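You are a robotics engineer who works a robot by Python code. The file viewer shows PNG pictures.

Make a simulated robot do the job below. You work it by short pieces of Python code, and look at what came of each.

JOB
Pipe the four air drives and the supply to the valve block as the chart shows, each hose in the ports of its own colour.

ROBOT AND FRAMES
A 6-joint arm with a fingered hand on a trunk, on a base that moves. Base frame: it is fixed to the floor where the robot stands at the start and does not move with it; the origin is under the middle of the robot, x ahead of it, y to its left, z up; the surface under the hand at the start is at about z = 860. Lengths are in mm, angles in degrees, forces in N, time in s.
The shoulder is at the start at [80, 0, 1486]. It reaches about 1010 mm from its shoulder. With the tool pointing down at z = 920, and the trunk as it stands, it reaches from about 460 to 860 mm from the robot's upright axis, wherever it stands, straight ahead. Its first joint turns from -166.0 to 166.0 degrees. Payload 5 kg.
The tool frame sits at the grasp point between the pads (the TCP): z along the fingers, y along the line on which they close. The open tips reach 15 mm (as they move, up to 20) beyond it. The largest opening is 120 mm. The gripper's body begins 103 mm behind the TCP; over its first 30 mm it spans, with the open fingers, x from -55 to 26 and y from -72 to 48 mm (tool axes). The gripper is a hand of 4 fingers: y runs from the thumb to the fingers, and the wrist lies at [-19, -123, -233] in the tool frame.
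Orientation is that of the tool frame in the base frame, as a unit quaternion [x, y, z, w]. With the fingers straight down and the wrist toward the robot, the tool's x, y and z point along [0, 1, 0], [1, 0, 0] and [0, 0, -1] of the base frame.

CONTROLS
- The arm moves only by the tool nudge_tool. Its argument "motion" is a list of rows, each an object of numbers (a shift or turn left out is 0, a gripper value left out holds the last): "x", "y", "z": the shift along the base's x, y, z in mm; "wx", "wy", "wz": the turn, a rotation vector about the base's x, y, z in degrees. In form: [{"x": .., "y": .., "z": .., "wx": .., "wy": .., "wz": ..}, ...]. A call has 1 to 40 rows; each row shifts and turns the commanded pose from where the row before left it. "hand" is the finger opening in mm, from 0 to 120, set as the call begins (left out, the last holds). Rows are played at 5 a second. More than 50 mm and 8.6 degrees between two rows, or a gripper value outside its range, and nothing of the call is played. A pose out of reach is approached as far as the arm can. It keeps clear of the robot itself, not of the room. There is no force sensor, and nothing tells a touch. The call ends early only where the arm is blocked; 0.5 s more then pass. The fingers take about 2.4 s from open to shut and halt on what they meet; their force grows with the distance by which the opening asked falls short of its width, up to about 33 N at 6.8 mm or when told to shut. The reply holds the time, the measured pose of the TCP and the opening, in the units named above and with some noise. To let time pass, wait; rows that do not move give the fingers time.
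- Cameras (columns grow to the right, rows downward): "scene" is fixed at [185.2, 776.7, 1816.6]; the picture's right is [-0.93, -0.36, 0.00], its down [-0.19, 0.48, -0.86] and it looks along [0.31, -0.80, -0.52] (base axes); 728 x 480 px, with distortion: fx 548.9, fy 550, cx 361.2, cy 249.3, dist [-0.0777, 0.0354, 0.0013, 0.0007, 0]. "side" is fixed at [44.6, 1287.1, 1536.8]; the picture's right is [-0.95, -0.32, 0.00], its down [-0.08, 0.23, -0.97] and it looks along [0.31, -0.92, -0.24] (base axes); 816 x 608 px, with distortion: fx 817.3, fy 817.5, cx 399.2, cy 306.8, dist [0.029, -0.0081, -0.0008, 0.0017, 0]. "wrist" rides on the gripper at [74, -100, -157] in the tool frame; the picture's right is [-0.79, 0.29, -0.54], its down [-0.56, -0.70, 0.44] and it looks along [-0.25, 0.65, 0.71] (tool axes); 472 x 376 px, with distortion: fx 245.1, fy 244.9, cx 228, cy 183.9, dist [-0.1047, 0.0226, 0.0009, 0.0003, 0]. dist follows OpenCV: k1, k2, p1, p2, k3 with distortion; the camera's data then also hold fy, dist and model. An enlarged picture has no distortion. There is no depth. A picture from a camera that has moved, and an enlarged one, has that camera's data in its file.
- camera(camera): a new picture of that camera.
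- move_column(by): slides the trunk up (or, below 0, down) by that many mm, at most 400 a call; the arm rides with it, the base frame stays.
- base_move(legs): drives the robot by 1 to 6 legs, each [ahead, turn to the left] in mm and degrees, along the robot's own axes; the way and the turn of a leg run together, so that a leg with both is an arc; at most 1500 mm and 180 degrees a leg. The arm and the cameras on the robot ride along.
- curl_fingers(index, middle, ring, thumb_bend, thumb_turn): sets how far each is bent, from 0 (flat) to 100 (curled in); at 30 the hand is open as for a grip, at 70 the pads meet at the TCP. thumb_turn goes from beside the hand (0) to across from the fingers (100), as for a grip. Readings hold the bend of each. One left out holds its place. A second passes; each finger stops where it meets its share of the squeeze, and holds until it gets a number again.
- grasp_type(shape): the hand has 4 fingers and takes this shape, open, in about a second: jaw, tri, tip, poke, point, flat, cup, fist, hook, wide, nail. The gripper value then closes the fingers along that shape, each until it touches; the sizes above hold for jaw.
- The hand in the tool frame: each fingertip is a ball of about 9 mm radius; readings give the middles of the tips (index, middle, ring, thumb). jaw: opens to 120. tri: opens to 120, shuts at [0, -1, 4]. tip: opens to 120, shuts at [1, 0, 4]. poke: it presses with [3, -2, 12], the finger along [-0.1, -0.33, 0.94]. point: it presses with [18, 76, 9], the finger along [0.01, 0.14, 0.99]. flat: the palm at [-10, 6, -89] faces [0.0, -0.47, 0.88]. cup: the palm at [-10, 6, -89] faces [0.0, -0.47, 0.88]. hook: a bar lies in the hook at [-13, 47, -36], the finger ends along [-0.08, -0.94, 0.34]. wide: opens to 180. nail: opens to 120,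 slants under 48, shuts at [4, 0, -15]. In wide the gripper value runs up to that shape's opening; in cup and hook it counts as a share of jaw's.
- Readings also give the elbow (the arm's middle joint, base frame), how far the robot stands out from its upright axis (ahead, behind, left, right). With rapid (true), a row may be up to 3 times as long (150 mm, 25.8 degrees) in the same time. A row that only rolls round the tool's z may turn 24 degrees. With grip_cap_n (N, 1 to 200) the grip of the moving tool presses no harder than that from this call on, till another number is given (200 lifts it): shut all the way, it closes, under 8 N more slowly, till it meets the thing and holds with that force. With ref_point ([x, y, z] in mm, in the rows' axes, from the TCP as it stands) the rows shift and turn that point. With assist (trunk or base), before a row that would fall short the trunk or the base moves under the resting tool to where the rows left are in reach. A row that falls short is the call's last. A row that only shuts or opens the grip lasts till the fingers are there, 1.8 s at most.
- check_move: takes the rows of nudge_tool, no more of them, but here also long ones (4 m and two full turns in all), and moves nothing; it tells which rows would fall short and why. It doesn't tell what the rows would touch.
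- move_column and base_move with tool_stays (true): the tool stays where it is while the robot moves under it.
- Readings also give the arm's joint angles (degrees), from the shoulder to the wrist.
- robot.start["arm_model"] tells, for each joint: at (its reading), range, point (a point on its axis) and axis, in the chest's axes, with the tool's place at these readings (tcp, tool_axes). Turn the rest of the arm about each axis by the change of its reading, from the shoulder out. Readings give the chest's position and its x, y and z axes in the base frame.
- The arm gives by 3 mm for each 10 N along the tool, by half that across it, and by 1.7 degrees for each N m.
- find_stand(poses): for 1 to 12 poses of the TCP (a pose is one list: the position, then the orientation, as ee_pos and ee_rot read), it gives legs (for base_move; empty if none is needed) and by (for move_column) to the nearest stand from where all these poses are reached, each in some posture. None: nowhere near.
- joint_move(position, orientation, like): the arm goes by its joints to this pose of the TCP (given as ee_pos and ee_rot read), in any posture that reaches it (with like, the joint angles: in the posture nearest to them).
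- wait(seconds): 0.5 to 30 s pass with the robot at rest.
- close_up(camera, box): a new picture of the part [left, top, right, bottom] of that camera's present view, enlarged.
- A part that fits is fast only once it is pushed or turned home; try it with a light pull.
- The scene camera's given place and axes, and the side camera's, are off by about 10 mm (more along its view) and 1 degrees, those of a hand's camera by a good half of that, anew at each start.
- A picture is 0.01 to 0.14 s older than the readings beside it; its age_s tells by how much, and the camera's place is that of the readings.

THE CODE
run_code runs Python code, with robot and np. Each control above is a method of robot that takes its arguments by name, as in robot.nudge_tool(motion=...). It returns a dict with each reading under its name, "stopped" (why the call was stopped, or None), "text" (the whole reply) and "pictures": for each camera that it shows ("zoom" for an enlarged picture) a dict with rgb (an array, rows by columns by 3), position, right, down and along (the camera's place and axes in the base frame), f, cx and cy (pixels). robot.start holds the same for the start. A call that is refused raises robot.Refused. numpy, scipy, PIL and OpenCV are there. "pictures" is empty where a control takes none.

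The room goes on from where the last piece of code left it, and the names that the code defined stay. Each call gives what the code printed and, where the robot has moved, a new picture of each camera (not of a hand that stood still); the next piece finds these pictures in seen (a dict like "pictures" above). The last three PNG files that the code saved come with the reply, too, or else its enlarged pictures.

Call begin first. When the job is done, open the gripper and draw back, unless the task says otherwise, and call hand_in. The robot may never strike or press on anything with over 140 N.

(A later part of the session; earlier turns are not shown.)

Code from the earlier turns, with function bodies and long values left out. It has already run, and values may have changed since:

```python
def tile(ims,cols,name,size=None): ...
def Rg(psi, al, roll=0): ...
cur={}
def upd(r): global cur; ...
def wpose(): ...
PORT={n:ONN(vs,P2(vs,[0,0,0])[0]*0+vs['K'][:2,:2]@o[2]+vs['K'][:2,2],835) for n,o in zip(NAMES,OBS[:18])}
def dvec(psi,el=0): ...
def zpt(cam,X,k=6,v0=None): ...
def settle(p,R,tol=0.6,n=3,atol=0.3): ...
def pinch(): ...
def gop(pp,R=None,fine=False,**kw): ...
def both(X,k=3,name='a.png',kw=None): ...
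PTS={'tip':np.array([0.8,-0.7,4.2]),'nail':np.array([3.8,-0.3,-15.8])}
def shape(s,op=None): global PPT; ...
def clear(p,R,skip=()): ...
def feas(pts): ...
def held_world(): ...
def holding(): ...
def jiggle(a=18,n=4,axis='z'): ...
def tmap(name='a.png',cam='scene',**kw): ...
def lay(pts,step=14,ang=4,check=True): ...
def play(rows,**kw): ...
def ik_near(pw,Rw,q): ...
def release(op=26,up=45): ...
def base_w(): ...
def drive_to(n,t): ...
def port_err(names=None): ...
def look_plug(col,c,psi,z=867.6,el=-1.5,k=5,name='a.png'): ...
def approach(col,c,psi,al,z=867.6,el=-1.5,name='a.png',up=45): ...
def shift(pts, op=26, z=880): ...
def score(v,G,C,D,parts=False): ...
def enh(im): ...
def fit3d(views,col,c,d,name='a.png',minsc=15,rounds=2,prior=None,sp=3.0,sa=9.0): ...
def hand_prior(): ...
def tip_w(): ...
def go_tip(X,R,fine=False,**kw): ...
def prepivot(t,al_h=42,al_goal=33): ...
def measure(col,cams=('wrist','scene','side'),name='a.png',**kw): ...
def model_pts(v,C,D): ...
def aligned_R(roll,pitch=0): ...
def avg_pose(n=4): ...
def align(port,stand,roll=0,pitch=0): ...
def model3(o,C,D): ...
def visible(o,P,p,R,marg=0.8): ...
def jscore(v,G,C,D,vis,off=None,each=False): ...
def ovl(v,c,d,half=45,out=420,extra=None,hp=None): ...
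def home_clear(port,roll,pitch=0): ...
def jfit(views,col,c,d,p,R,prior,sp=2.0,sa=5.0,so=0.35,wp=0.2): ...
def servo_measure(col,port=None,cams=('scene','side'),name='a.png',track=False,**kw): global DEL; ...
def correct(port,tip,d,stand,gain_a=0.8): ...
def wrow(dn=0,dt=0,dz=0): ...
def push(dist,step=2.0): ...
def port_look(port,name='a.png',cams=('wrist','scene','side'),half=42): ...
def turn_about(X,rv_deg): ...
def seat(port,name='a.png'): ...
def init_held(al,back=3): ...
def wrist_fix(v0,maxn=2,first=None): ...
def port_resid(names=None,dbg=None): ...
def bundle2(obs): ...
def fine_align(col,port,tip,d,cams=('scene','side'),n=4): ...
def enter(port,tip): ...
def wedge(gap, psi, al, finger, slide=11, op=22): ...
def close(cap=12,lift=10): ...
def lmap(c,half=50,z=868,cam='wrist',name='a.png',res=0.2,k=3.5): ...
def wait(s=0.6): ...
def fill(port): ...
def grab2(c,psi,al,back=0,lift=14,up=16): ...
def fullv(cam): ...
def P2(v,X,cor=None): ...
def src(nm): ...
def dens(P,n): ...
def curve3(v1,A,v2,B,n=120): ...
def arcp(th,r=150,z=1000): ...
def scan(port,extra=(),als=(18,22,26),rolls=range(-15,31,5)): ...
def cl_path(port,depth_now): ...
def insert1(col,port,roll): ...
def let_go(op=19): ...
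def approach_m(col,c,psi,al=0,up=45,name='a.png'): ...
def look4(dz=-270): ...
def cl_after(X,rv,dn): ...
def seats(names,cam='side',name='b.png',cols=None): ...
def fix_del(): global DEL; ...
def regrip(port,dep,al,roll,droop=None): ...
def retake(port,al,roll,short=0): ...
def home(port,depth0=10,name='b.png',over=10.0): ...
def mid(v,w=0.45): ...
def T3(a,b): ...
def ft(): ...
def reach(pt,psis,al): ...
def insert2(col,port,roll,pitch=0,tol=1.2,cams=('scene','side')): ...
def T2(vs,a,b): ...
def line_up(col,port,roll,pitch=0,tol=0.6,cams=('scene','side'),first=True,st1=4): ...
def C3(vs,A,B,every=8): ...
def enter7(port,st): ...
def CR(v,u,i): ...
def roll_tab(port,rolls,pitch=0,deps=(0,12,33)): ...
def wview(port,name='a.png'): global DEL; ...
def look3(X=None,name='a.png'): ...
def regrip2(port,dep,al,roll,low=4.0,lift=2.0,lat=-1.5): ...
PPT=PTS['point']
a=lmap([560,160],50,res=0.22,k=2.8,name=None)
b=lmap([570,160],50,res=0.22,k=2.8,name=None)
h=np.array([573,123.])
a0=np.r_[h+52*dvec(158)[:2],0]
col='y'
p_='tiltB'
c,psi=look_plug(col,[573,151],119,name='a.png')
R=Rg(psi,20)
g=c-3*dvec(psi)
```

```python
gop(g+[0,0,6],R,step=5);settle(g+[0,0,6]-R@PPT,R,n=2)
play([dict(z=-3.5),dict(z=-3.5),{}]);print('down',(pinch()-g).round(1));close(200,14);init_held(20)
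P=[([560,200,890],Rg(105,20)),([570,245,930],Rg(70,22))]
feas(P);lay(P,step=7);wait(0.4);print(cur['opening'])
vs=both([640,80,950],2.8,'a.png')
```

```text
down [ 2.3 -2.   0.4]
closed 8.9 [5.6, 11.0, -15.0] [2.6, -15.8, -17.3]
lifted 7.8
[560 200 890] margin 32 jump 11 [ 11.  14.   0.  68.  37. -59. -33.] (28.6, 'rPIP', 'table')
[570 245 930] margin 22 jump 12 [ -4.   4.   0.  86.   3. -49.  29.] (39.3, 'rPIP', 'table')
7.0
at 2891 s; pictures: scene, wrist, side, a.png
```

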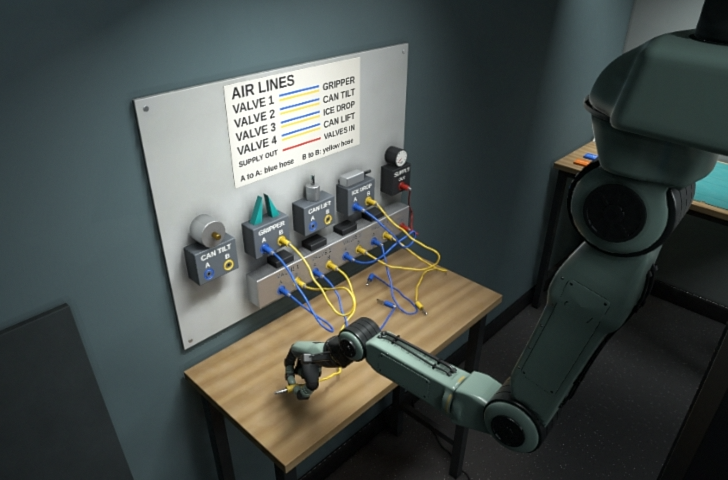

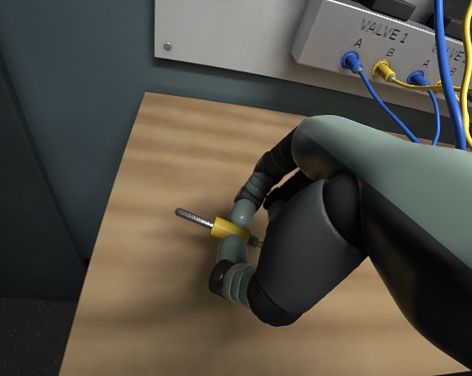

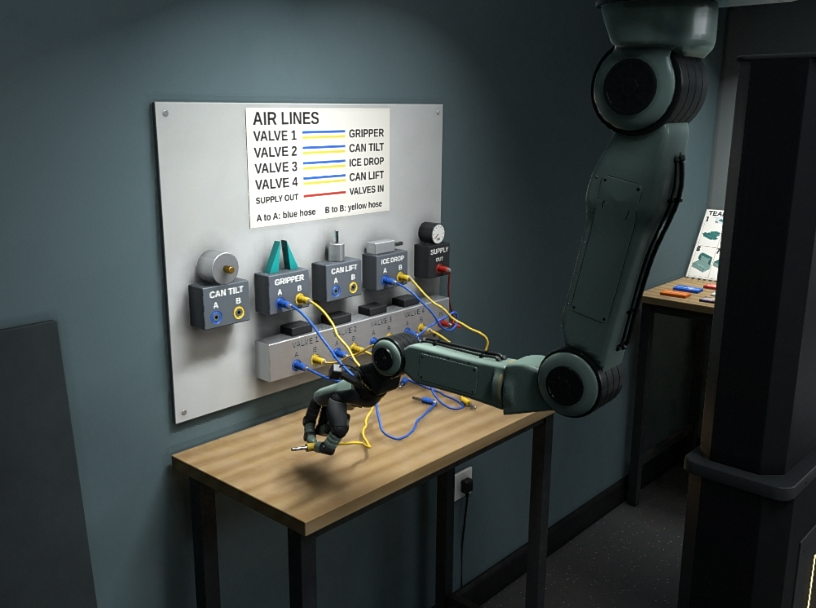

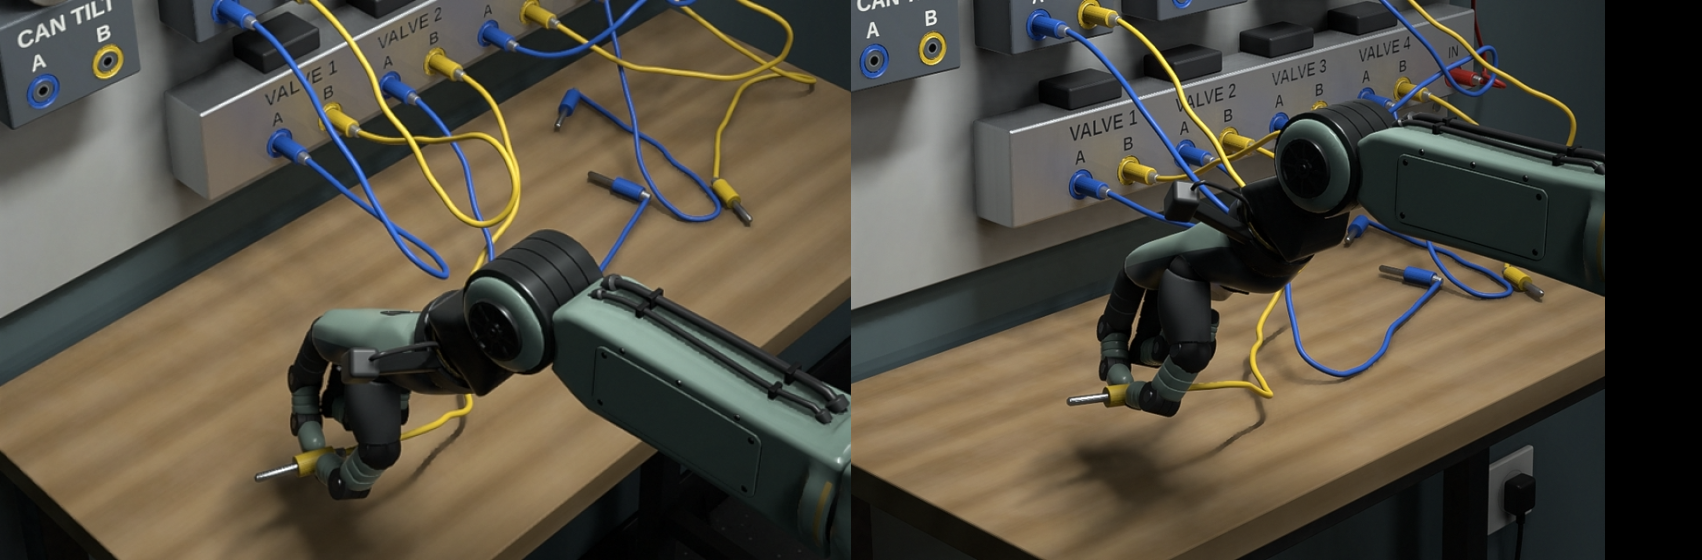

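```python
lay([([620,245,990],Rg(35,24))],step=7)
upd(robot.base_move(legs=[[115,0]],tool_stays=True));print(base_w())
P=[([680,240,1070],Rg(20,26))]
feas(P);lay(P,step=7)
go_tip(PORT[p_]+[-55,15,-10],Rg(15,26,0),step=6);wait(0.8)
tip,d,vv=servo_measure(col,p_,sp=2.0,sa=5,name='b.png');print(cur['opening'])
roll_tab(p_,(-6,0,6,12))
vs=both([700,80,1020],2.8,'a.png')
```

```text
(np.float64(43.0353902123036), np.float64(170.05074298360114), np.float64(-0.8409527600453401))
[ 680  240 1070] margin 17 jump 4 [-21.   9.   0. 103. -37. -87.  92.] (100.2, 'iPIP', 'pluggripA')
del [-0.2 -0.4  0.2] ['tiltB', 'tiltA'] [('wr', 57, 0.53), ('sc', 18, 0.76), ('si', 33, 0.51)] off [ 3.7 -1.5  4.5] al 16.1 yaw -3.6
  tip-port [-54.6  16.8  -3.7] dir t 18.2 z 10.2
7.6
-6 [(32.9, 'palm1', 'shaft'), (21.0, 'palm1', 'shaft'), (0.8, 'palm1', 'shaft')]
0 [(33.1, 'tbase', 'shaft'), (21.4, 'tbase', 'shaft'), (1.6, 'tbase', 'shaft')]
6 [(32.1, 'tbase', 'shaft'), (20.1, 'tbase', 'shaft'), (-0.9, 'tbase', 'shaft')]
12 [(32.1, 'tbase', 'shaft'), (20.1, 'tbase', 'shaft'), (-0.9, 'tbase', 'shaft')]
at 2904 s; pictures: scene, wrist, side, b.png, a.png
```

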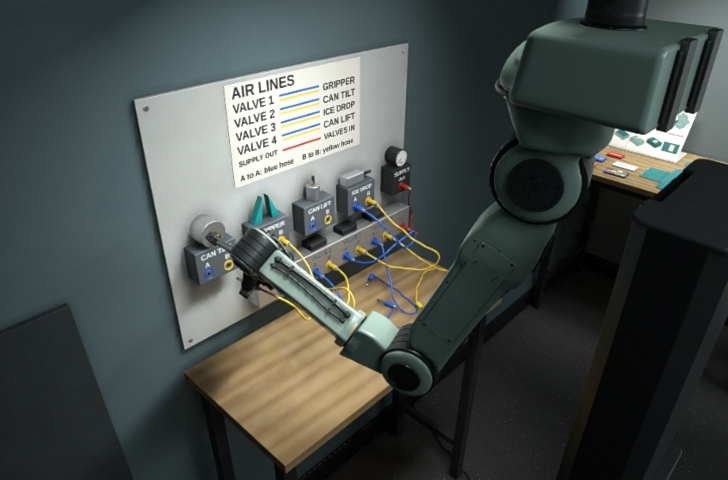

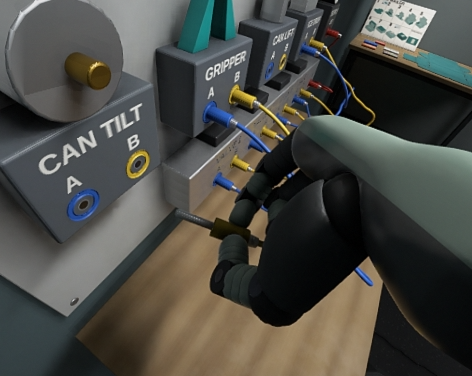

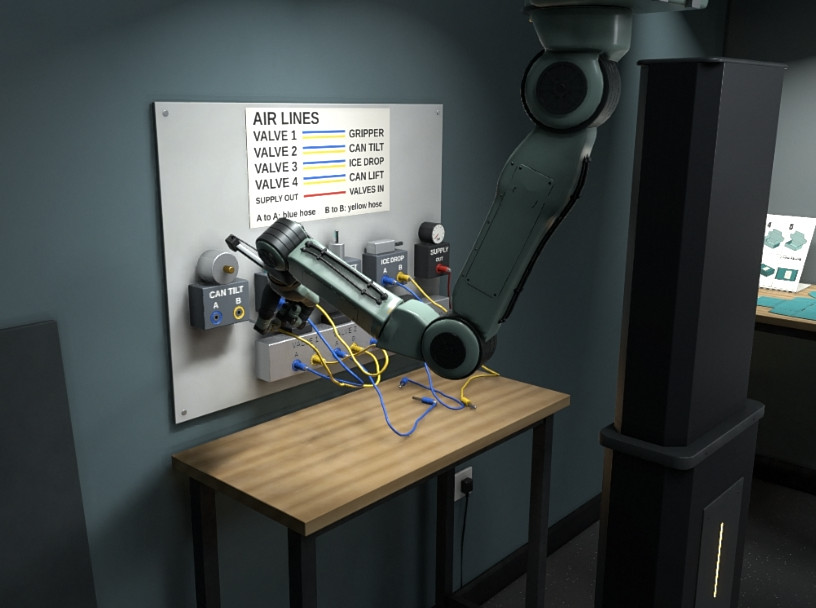

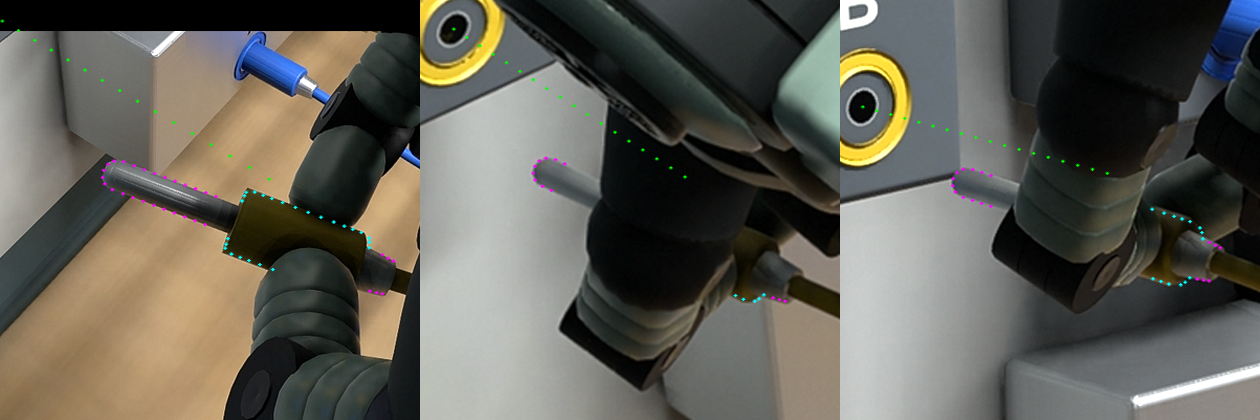

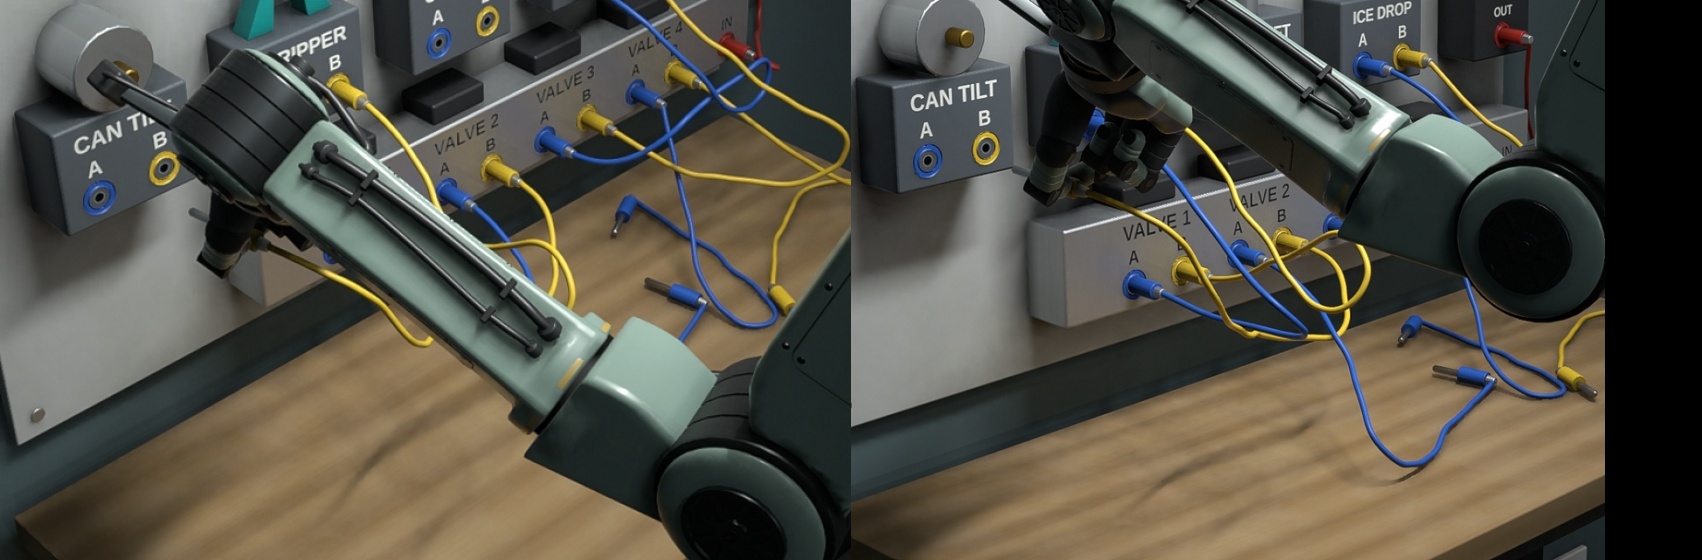

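```python
go_tip(PORT[p_]+[-35,3,0],aligned_R(0,0),step=6,ang=3)
ok,st=line_up(col,p_,0,0)
if ok:
    dep=enter7(p_,st)
```

```text
del [-0.6 -0.  -0.1] ['tiltA'] [('wr', 57, 0.6), ('sc', 44, 0.44), ('si', 29, 0.26)] off [ 5.7 -1.7  3.9] al 15.0 yaw -0.9
  tip-port [-13.   -2.8   2.1] dir t -2.6 z 0.8
del [ 0.1  0.3 -0.1] ['tiltA'] [('wr', 57, 0.56), ('sc', 42, 0.34), ('si', 29, 0.29)] off [ 6.4 -2.   3.7] al 14.9 yaw -0.9
  tip-port [-7.1  1.3  0.1] dir t -0.9 z 0.5
del [ 0.1  0.3 -0.1] [] [('wr', 57, 0.52), ('sc', 42, 0.36), ('si', 29, 0.28)] off [ 6.3 -1.   4.4] al 15.0 yaw -0.6
  tip-port [-2.9 -0.5  0.7] dir t -1.2 z 0.4
del [ 0.1  0.3 -0.1] [] [('wr', 56, 0.52), ('sc', 43, 0.33), ('si', 24, 0.29)] off [ 6.3 -2.7  5.3] al 15.2 yaw -1.1
  tip-port [-3.7  0.8 -0.4] dir t -0.8 z 0.2
del [ 0.1  0.3 -0.1] [] [('wr', 57, 0.48), ('sc', 44, 0.3), ('si', 24, 0.27)] off [ 6.8 -2.   5.3] al 16.2 yaw -2.2
  tip-port [-1.3  1.1 -0.6] dir t 0.3 z -0.8
del [-1.3  1.4 -0.6] ['tiltA'] [('wr', 57, 0.58), ('sc', 43, 0.28), ('si', 29, 0.33)] off [ 6.8 -1.2  4.1] al 15.9 yaw -1.8
  tip-port [-7.1  0.2  0.2] dir t 0.0 z -0.5
True 7.8 [(10, (26.4, 'tbase', 'shaft')), (20, (16.7, 'tbase', 'shaft')), (30, (7.2, 'tbase', 'shaft')), (33, (4.4, 'tbase', 'shaft'))]
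push 14.127562482052099 moved [12.8 -0.6  0.7] rot [0.1 0.  0. ] 7.8 [6.2, 10.5, -14.8] [4.4, -16.1, -17.0]
depth 5.694267982799261
at 2918 s; pictures: scene, wrist, side, a.png
```

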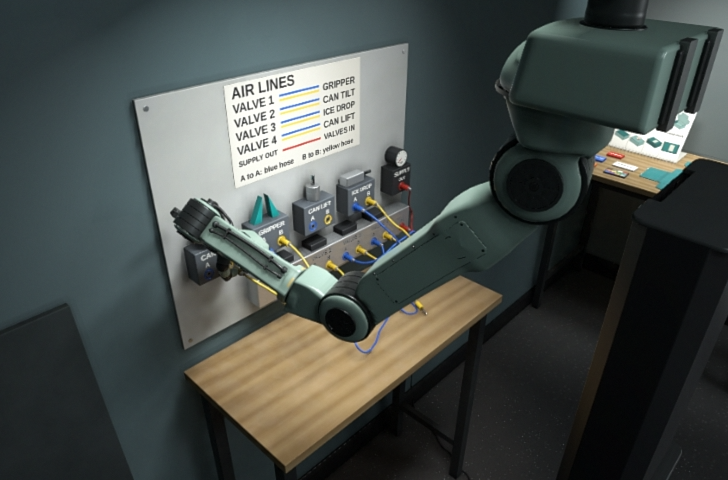

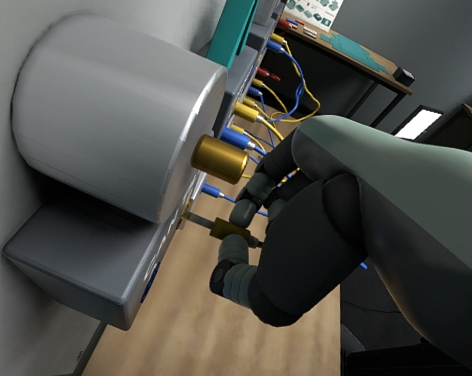

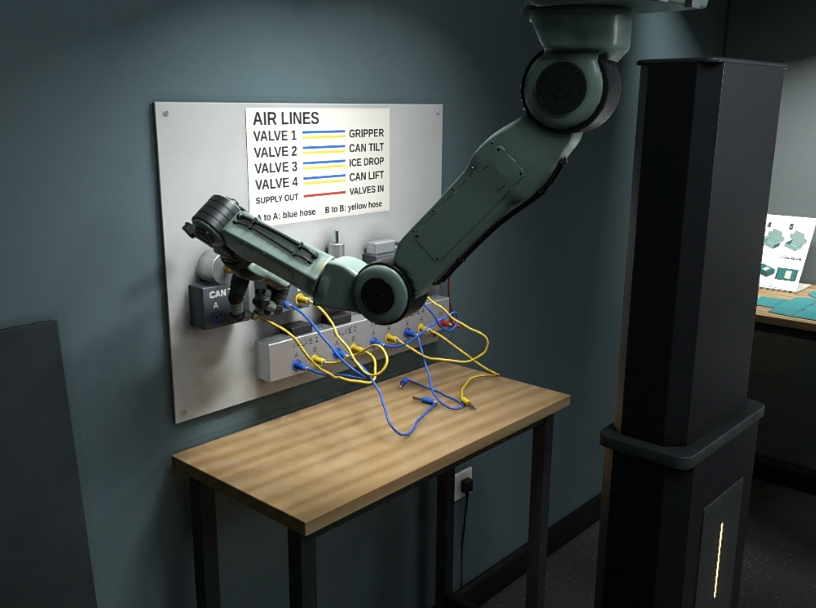

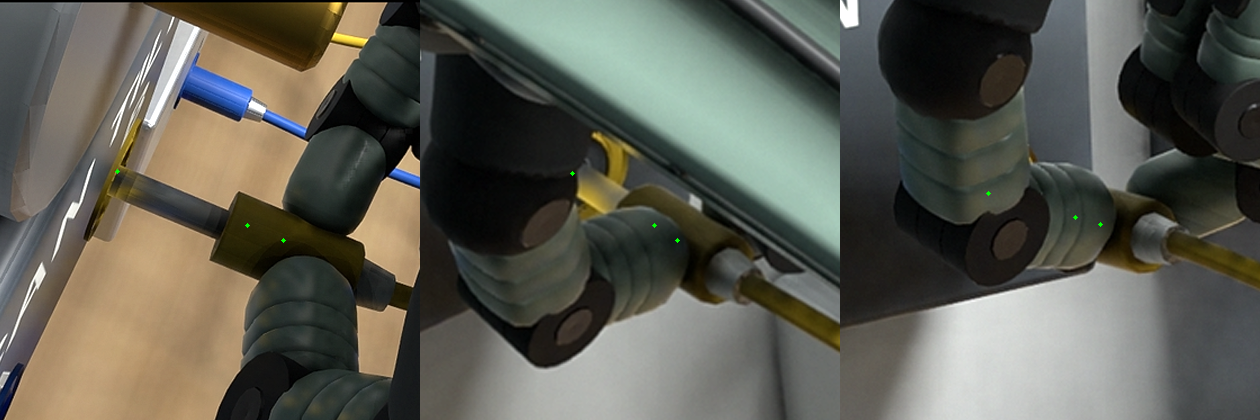

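```python
dep+=push(5)[0];dep+=push(5)[0];dep+=push(3)[0];print(dep,clear(*wpose()));port_look(p_,'a.png');
```

```text
push 5 moved [ 5.6  1.  -0.9] rot [0. 0. 0.] 7.8 [6.2, 10.5, -14.8] [4.4, -16.1, -17.0]
push 5 moved [ 5.9  0.3 -0.6] rot [ 0. -0. -0.] 4.9 [5.3, 11.5, -13.7] [4.2, -15.0, -16.7]
push 3 moved [1.3 0.3 1.7] rot [-0.1  0.1  0. ] 4.8 [5.3, 11.5, -13.7] [4.2, -15.0, -16.7]
18.402225191305206 (16.7, 'tbase', 'shaft')
at 2923 s; pictures: scene, wrist, side, a.png
```

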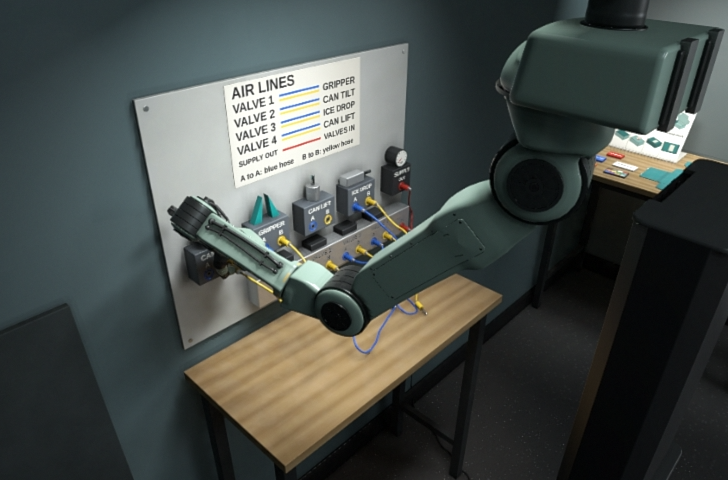

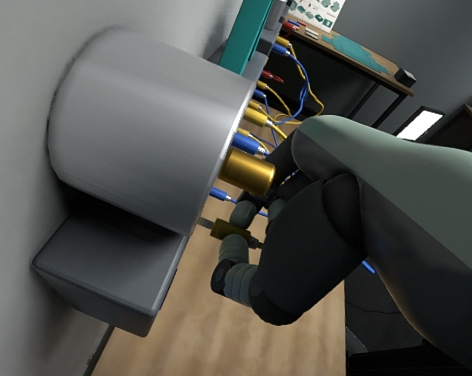

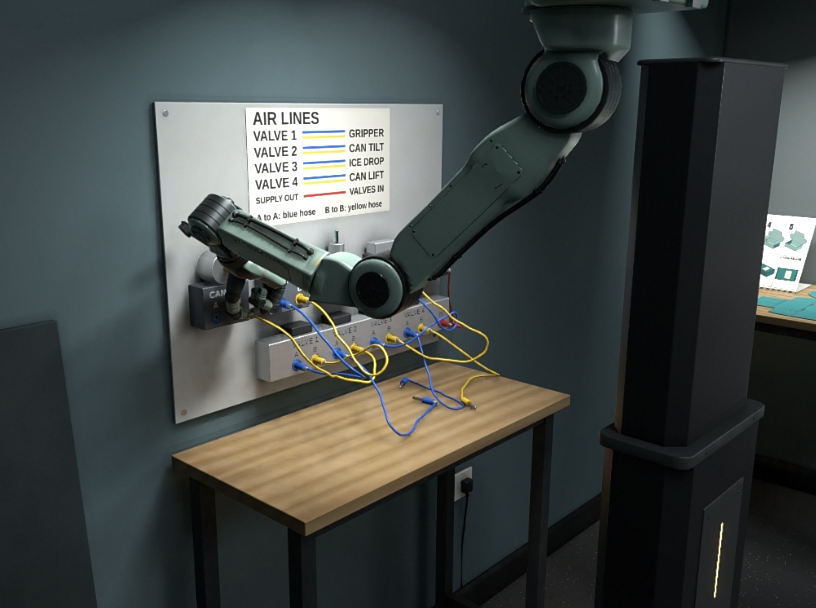

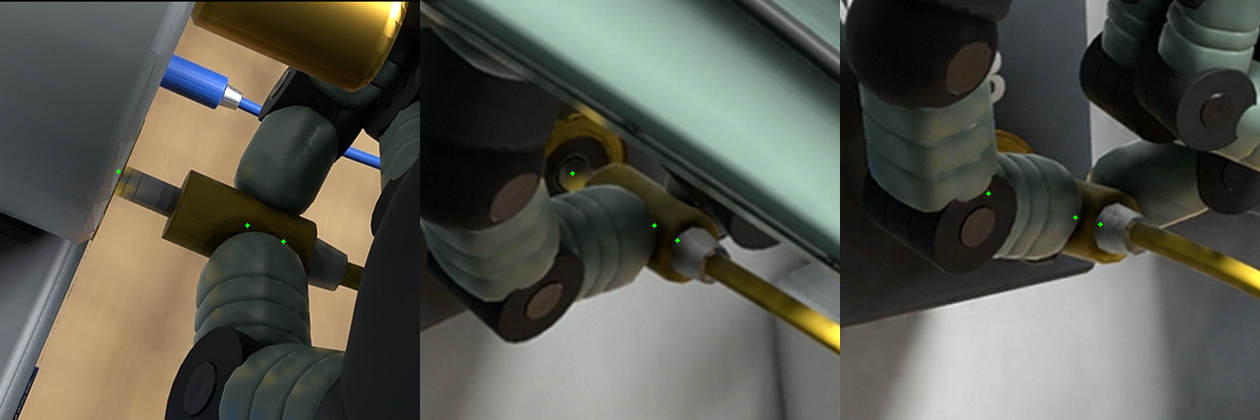

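```python
push(-1.5)
DEL=np.array([-0.6,0.6,-0.3])
regrip2(p_,18,30,0,low=3.2,lift=0.01)
```

```text
push -1.5 moved [-0.1  0.1 -0.2] rot [ 0.1 -0.1  0. ] 5.0 [5.3, 11.5, -13.7] [4.2, -15.5, -16.2]
opening 19.1 [3.2, 19.2, -13.4] [3.1, -18.8, -15.9]
closed 8.9 [4.9, 11.5, -14.4] [2.8, -15.2, -17.9]
[(10, (39.1, 'iPIP', 'pluggripA')), (20, (34.6, 'tbase', 'shaft')), (30, (25.0, 'tbase', 'shaft')), (33, (22.1, 'tbase', 'shaft'))]
at 2934 s; pictures: scene, wrist, side, a.png
```

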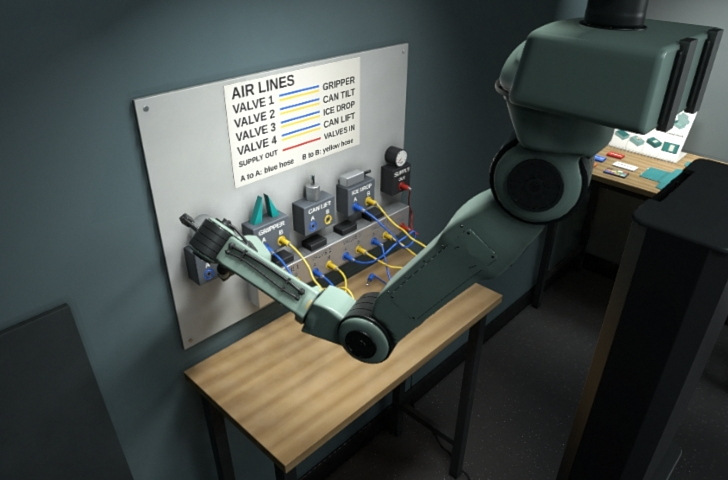

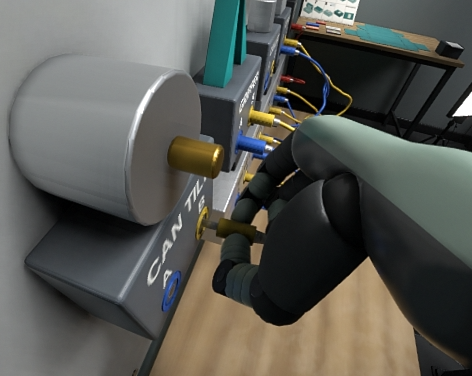

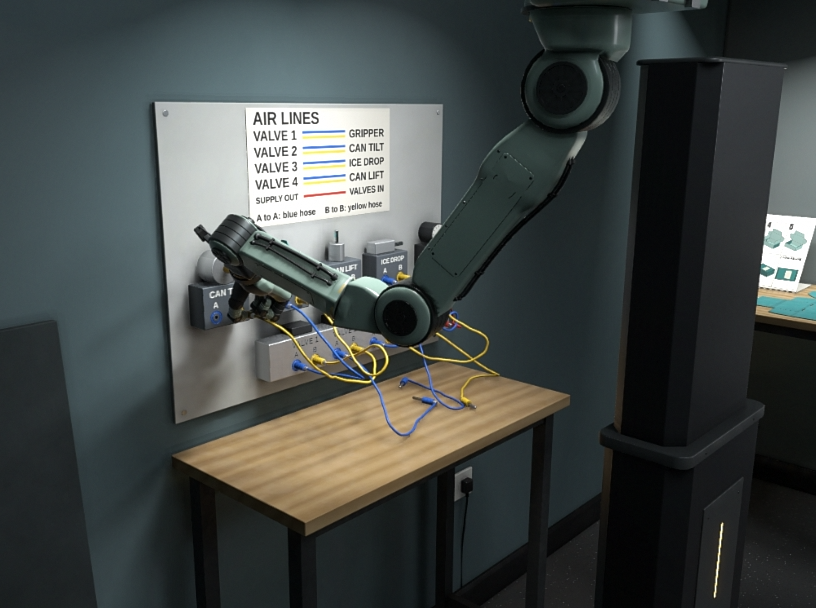

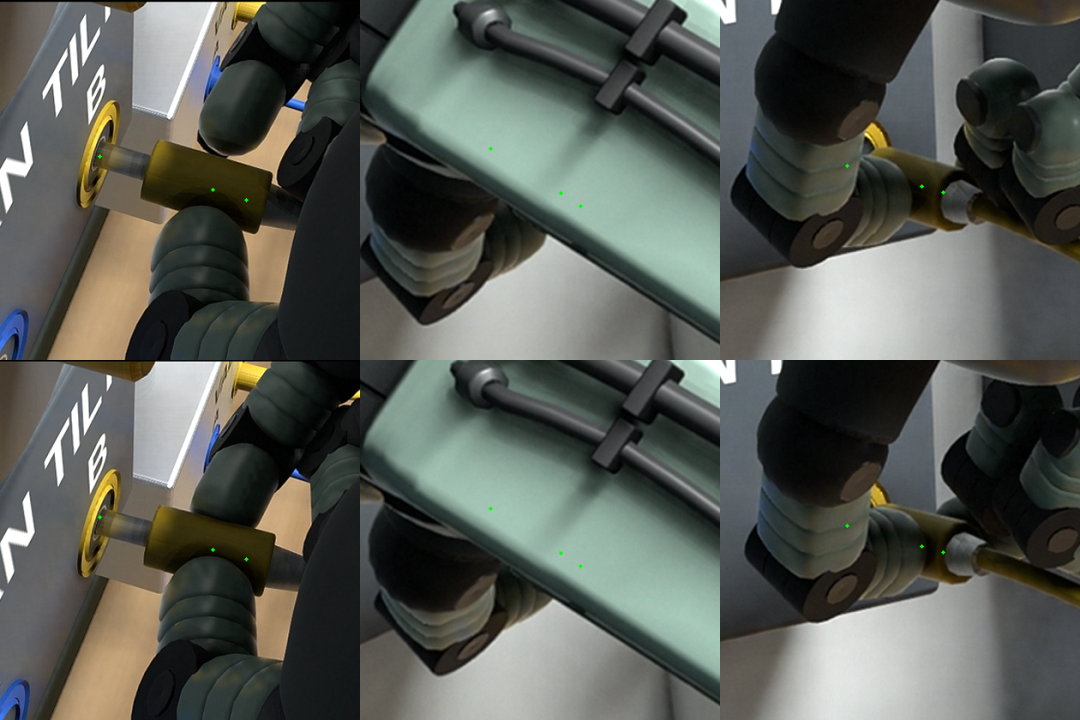

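```python
play([wrow(0,0.5,-0.9),{}]);wait(0.3)
home(p_,18)
```

```text
push 7.199999999999999 moved [2. 1. 0.] rot [-0.  -0.1 -0.3] 9.1 [5.3, 11.8, -15.7] [2.7, -13.6, -18.1]
push 4.800000000000001 moved [ 4.8  0.3 -0.2] rot [ 0.  -0.1  0. ] 9.1 [5.3, 11.8, -15.7] [2.2, -14.1, -18.5]
push 4.0 moved [ 2.8 -1.1 -0.2] rot [0. 0. 0.] 9.1 [5.3, 11.8, -15.7] [2.2, -14.1, -18.5]
push 3.0 moved [4.1 1.6 0.5] rot [-0.  -0.   0.1] 9.1 [5.3, 11.8, -15.7] [2.2, -14.1, -18.5]
push 3.0 moved [ 0.5 -1.1  0. ] rot [ 0.   0.  -0.1] 9.2 [5.3, 11.8, -15.7] [2.2, -14.1, -18.5]
travel 14.1 lag 7.9
push -11.404272003569531 moved [-0.3  0.3 -1.2] rot [0.1 0.3 0.4] 8.9 [5.3, 11.8, -15.7] [2.9, -14.8, -17.6]
push 2.0 moved [0.3 0.1 0. ] rot [ 0.   0.  -0.1] 9.0 [5.3, 11.8, -15.7] [2.9, -14.8, -17.6]
at 2944 s; pictures: scene, wrist, side, b.png
```

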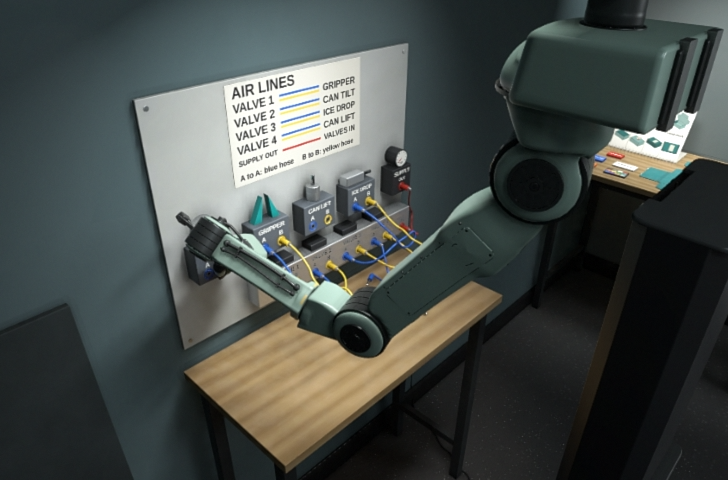

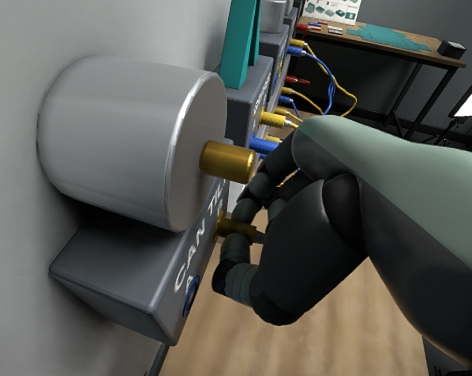

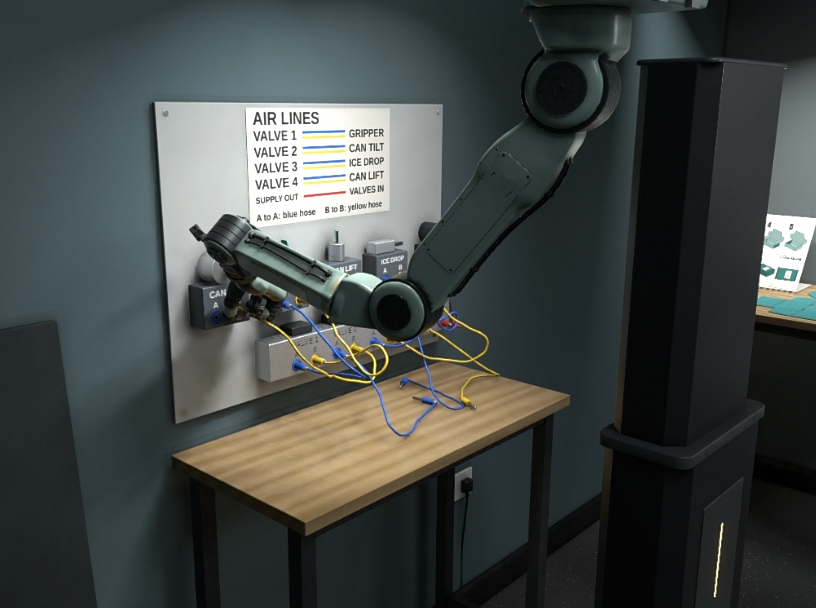

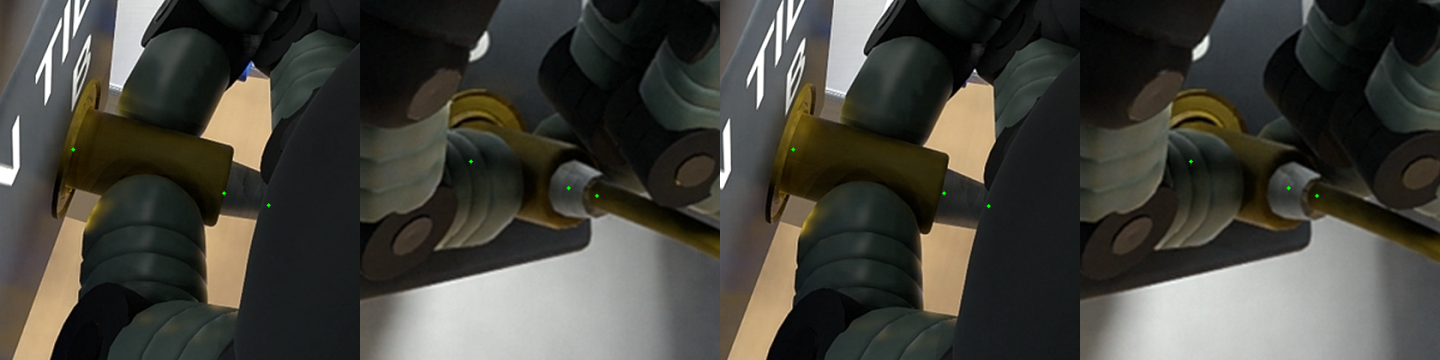

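```python
let_go();fill(p_)
gop([660,220,1270],Rg(20,32))
upd(robot.base_move(legs=[[-40,0]]))
gop([560,130,1300],Rg(50,30));wait(0.3)
seats(['tiltB','V2B','V2A'],'side','b.png')
drive_to(0,-110)
gop([540,-330,1280],Rg(70,25));wait(0.5)
tmap(c=(660,-170),half=(320,215),res=0.5)
vs=both([680,-130,960],2.8,'c.png')
```

```text
opening 18.7 [4.4, 19.4, -13.8] [2.7, -21.3, -16.5]
base [   7.2 -110.5   -0.4] ['stands out: [608.0, 296.0, 338.0, 338.0]']
at 2969 s; pictures: scene, wrist, side, b.png, a.png, c.png
```

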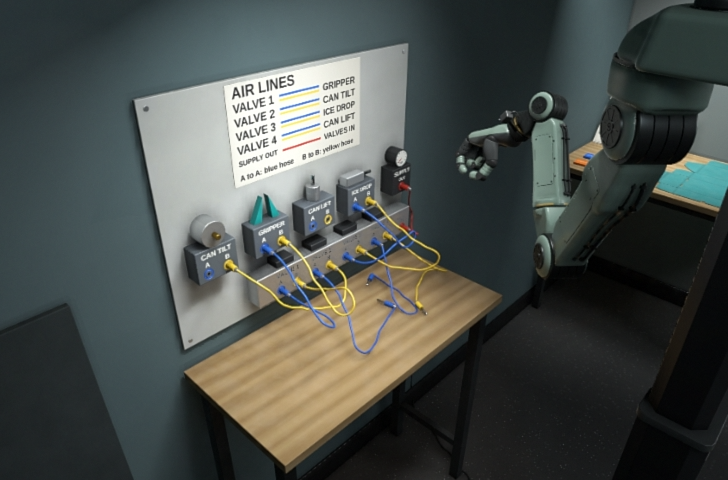

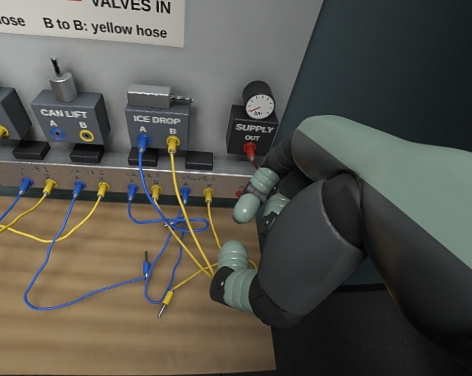

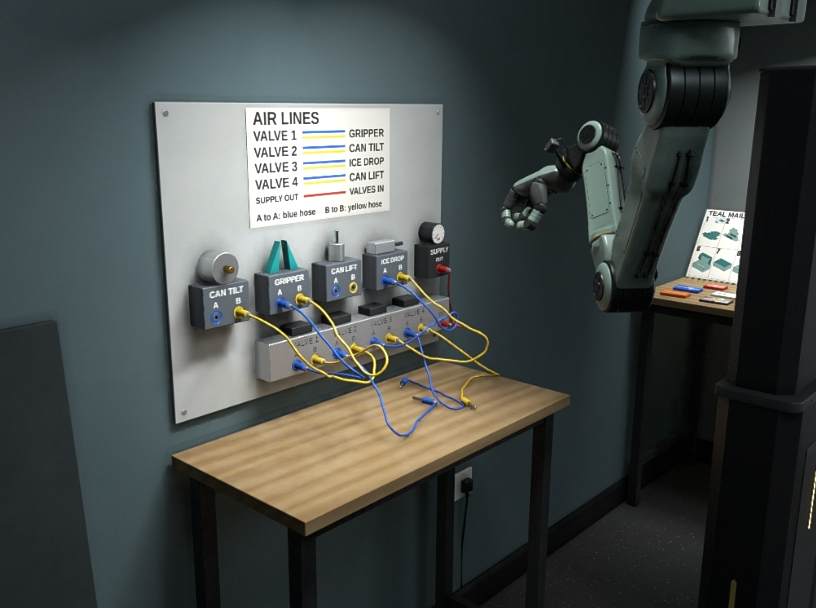

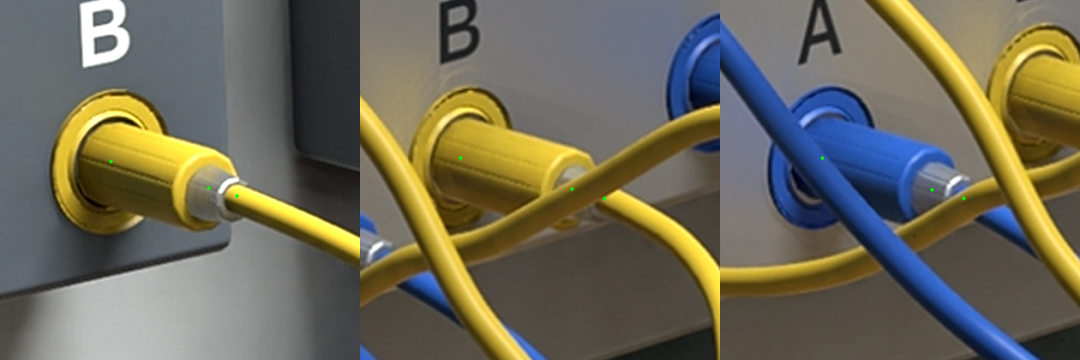

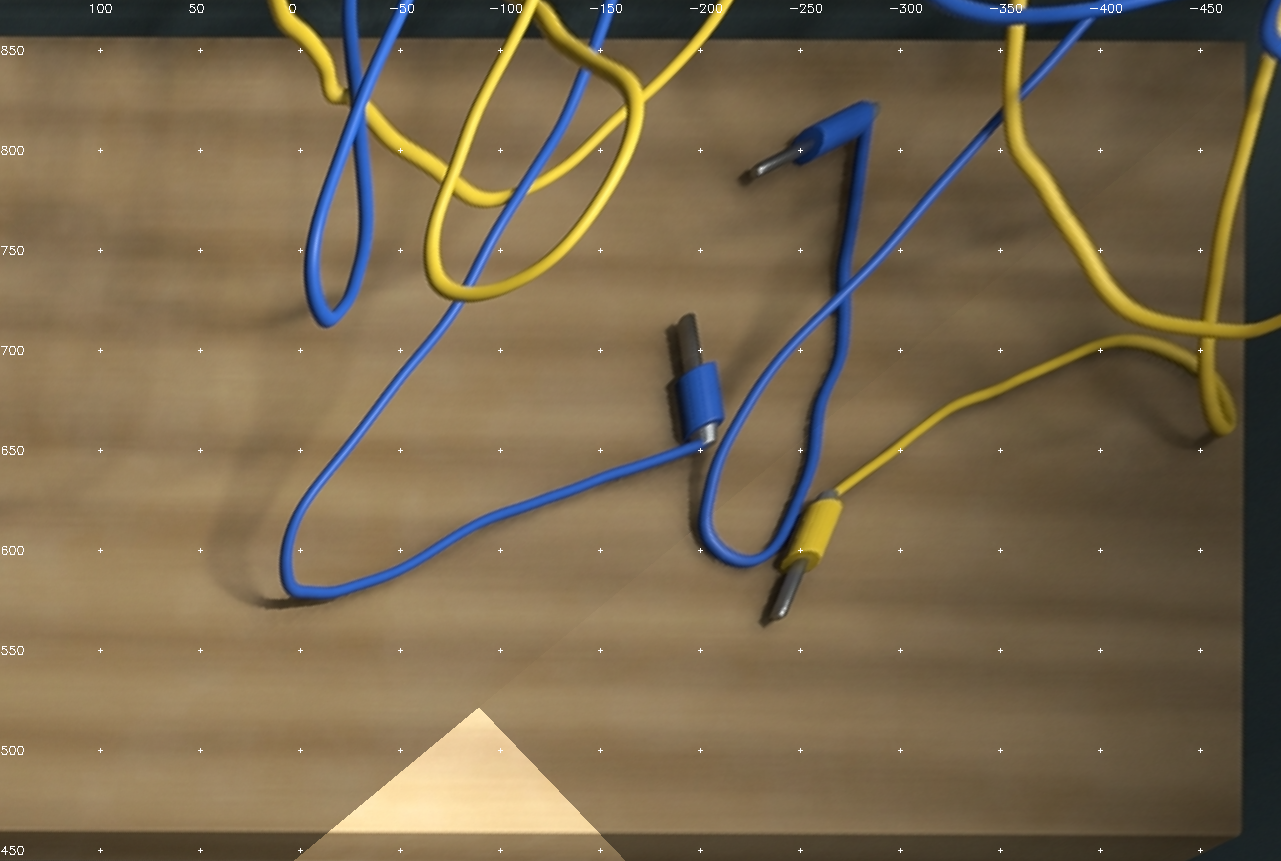

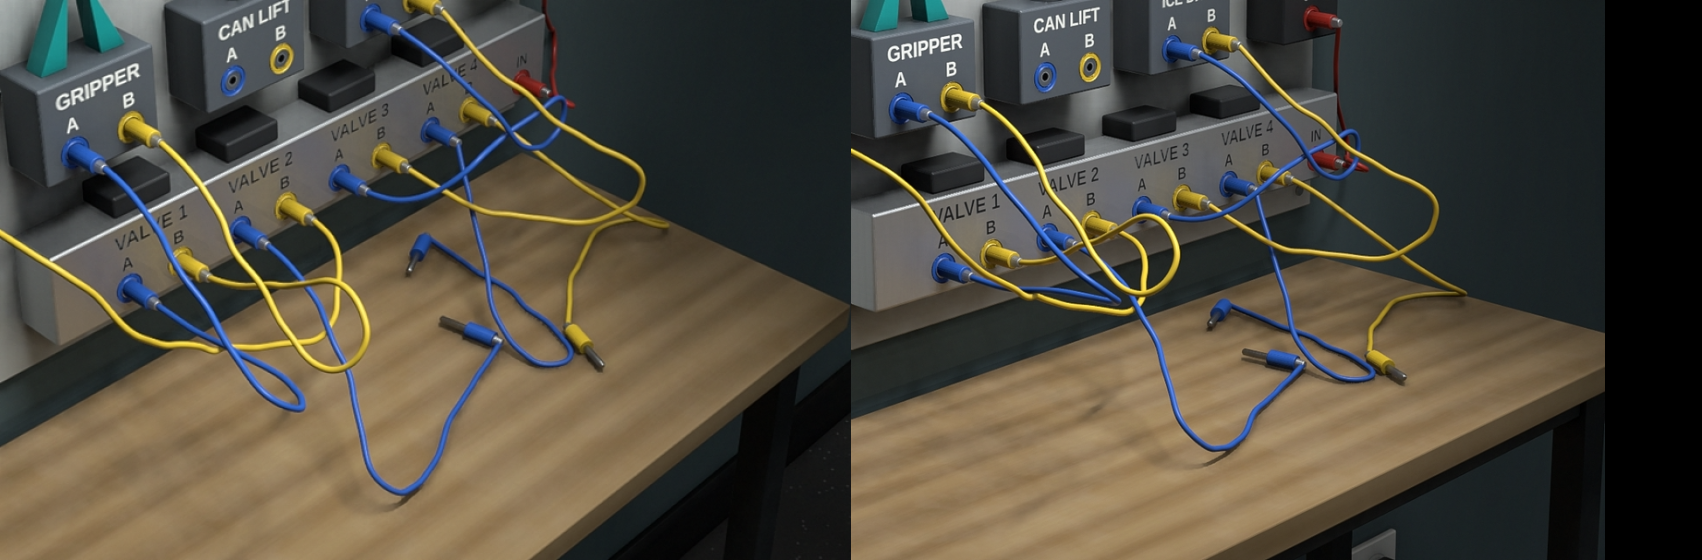

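```python
vw=zpt('wrist',[680,-260,920],2.0);vsd=zpt('side',[680,-260,920],5)
tile([enh(vw['rgb']),enh(vsd['rgb'])],2,'a.png',750)
print(vw['rgb'].shape,vsd['rgb'].shape)
```

```text
(376, 472, 3) (606, 816, 3)
at 2969 s; pictures: none, as the robot has not moved
```

```python
tile([enh(vw['rgb']),enh(vsd['rgb'])],2,'a.png',660)
```

```text
at 2969 s; pictures: a.png
```

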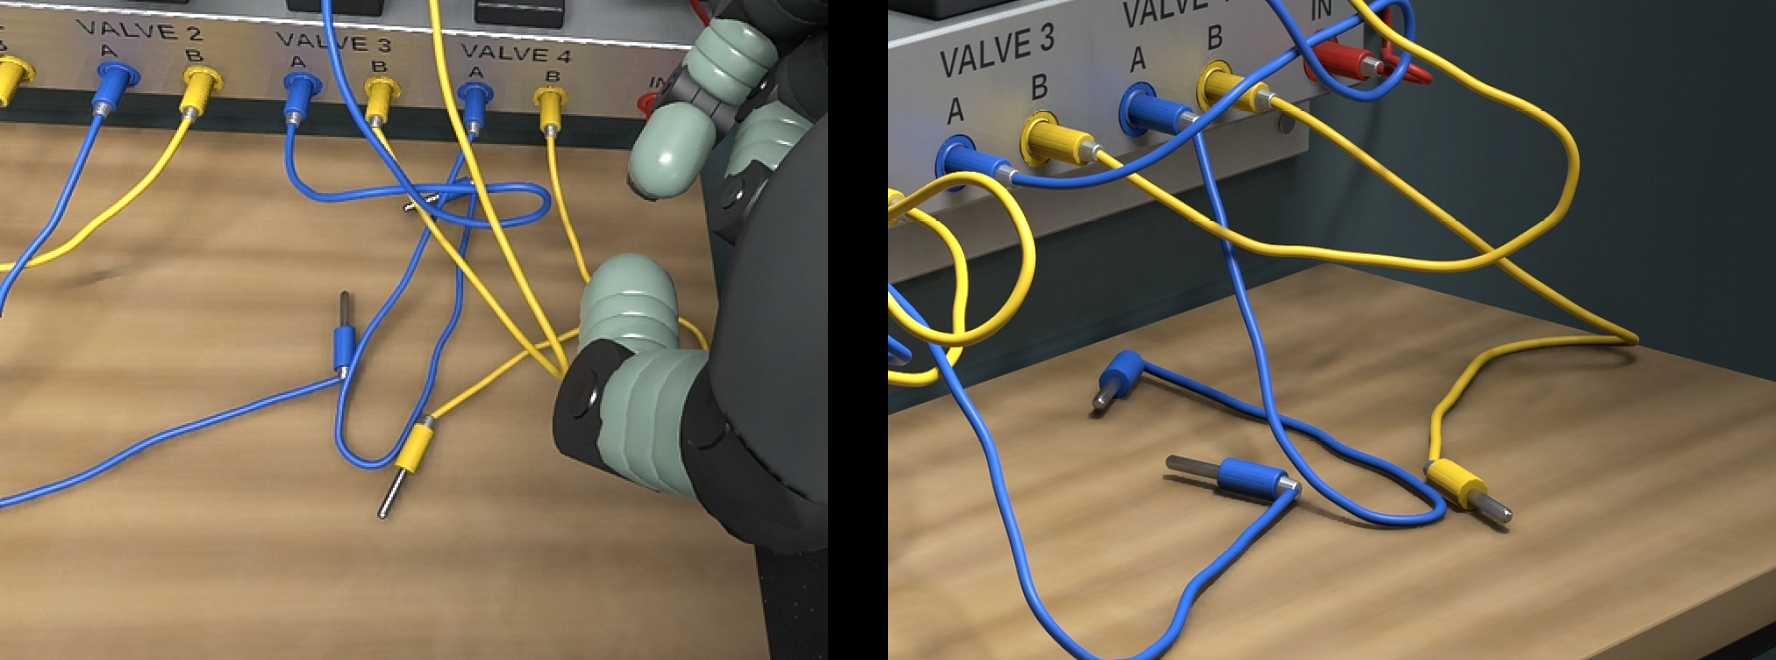

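```python
def CW(A,B,every=10):
    A=np.array(A,float)*376/660;B=(np.array(B,float)-[888,0])*606/660
    C=curve3(vw,A,vsd,B);print(C[::every].round().astype(int).tolist());return C
V4Af=CW([(472,137),(455,175),(432,225),(408,280),(378,320),(355,355),(342,400),(339,435),(350,457),(370,465)],[(1198,132),(1212,195),(1230,260),(1252,330),(1265,390),(1282,440),(1315,485),(1355,513),(1395,522),(1430,518)])
V3Bf=CW([(378,130),(400,175),(425,215),(470,275),(520,330),(558,372)],[(1102,155),(1160,195),(1225,235),(1275,251),(1380,262),(1470,266)])
V3Af=CW([(292,128),(290,165),(305,192),(335,199),(400,191),(470,188),(530,188)],[(1018,179),(1065,182),(1115,175),(1160,150),(1220,105),(1300,45),(1385,3)])
```

```text
[[774, -278, 986], [763, -271, 971], [749, -263, 956], [736, -256, 942], [723, -249, 928], [710, -242, 914], [695, -231, 902], [680, -219, 894], [665, -209, 884], [648, -204, 876], [630, -202, 869], [611, -206, 865], [600, -219, 864]]
[[776, -216, 989], [766, -223, 981], [756, -230, 973], [746, -238, 965], [737, -247, 957], [727, -256, 952], [716, -266, 947], [704, -275, 946], [693, -284, 945], [683, -294, 943], [672, -304, 942], [661, -314, 941], [652, -324, 940], [648, -331, 936]]
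[[774, -160, 992], [756, -163, 994], [739, -167, 997], [727, -175, 1002], [715, -181, 1011], [706, -189, 1020], [699, -199, 1029], [694, -212, 1036], [694, -226, 1041], [694, -240, 1045], [692, -254, 1050], [692, -268, 1052], [692, -281, 1054], [691, -295, 1056], [692, -309, 1057]]
at 2969 s; pictures: none, as the robot has not moved
```

```python
upd(robot.base_move(legs=[[-75,0]]));print(base_w())
R=Rg(70,0,-3)
P=[([500,-200,1150],Rg(70,15)),([510,-170,1000],Rg(70,5))]
feas(P)
for x,r in P: gop(x,r)
shape('point');PTS['point']=np.array(cur['fingertips'][0],float);PPT=PTS['point'];print(pinch())
feas([([640,-200,915],R),([664,-178,871],R),([550,-140,871],R)])
gop([635,-195,920],R,step=15);wait(0.4)
lmap([670,-180],60,res=0.22,k=2.8,name='a.png');
```

```text
(np.float64(-66.2248943807404), np.float64(-109.67676765960864), np.float64(-0.04095276004533943))
[ 500 -200 1150] margin 4 jump 4 [ 20.   6.   0. 125.  12. -93.  10.] (220.5, 'iPIP', 'plugiceA')
[ 510 -170 1000] margin 17 jump 4 [  9.  -1.   0. 108.  -3. -70.  13.] (154.6, 'rPIP', 'table')
[ 591.652 -183.086  984.298]
[ 640 -200  915] margin 19 jump 7 [  7.   5.   0.  88. -10. -54.  16.] (84.5, 'rDIP', 'table')
[ 664 -178  871] margin 25 jump 7 [  4.   9.   0.  75. -14. -46.  22.] (40.5, 'rDIP', 'table')
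[ 550 -140  871] margin 11 jump 4 [ -1.  -7.   0.  94. -18. -50.  29.] (40.5, 'rDIP', 'table')
at 2979 s; pictures: scene, wrist, side, a.png
```

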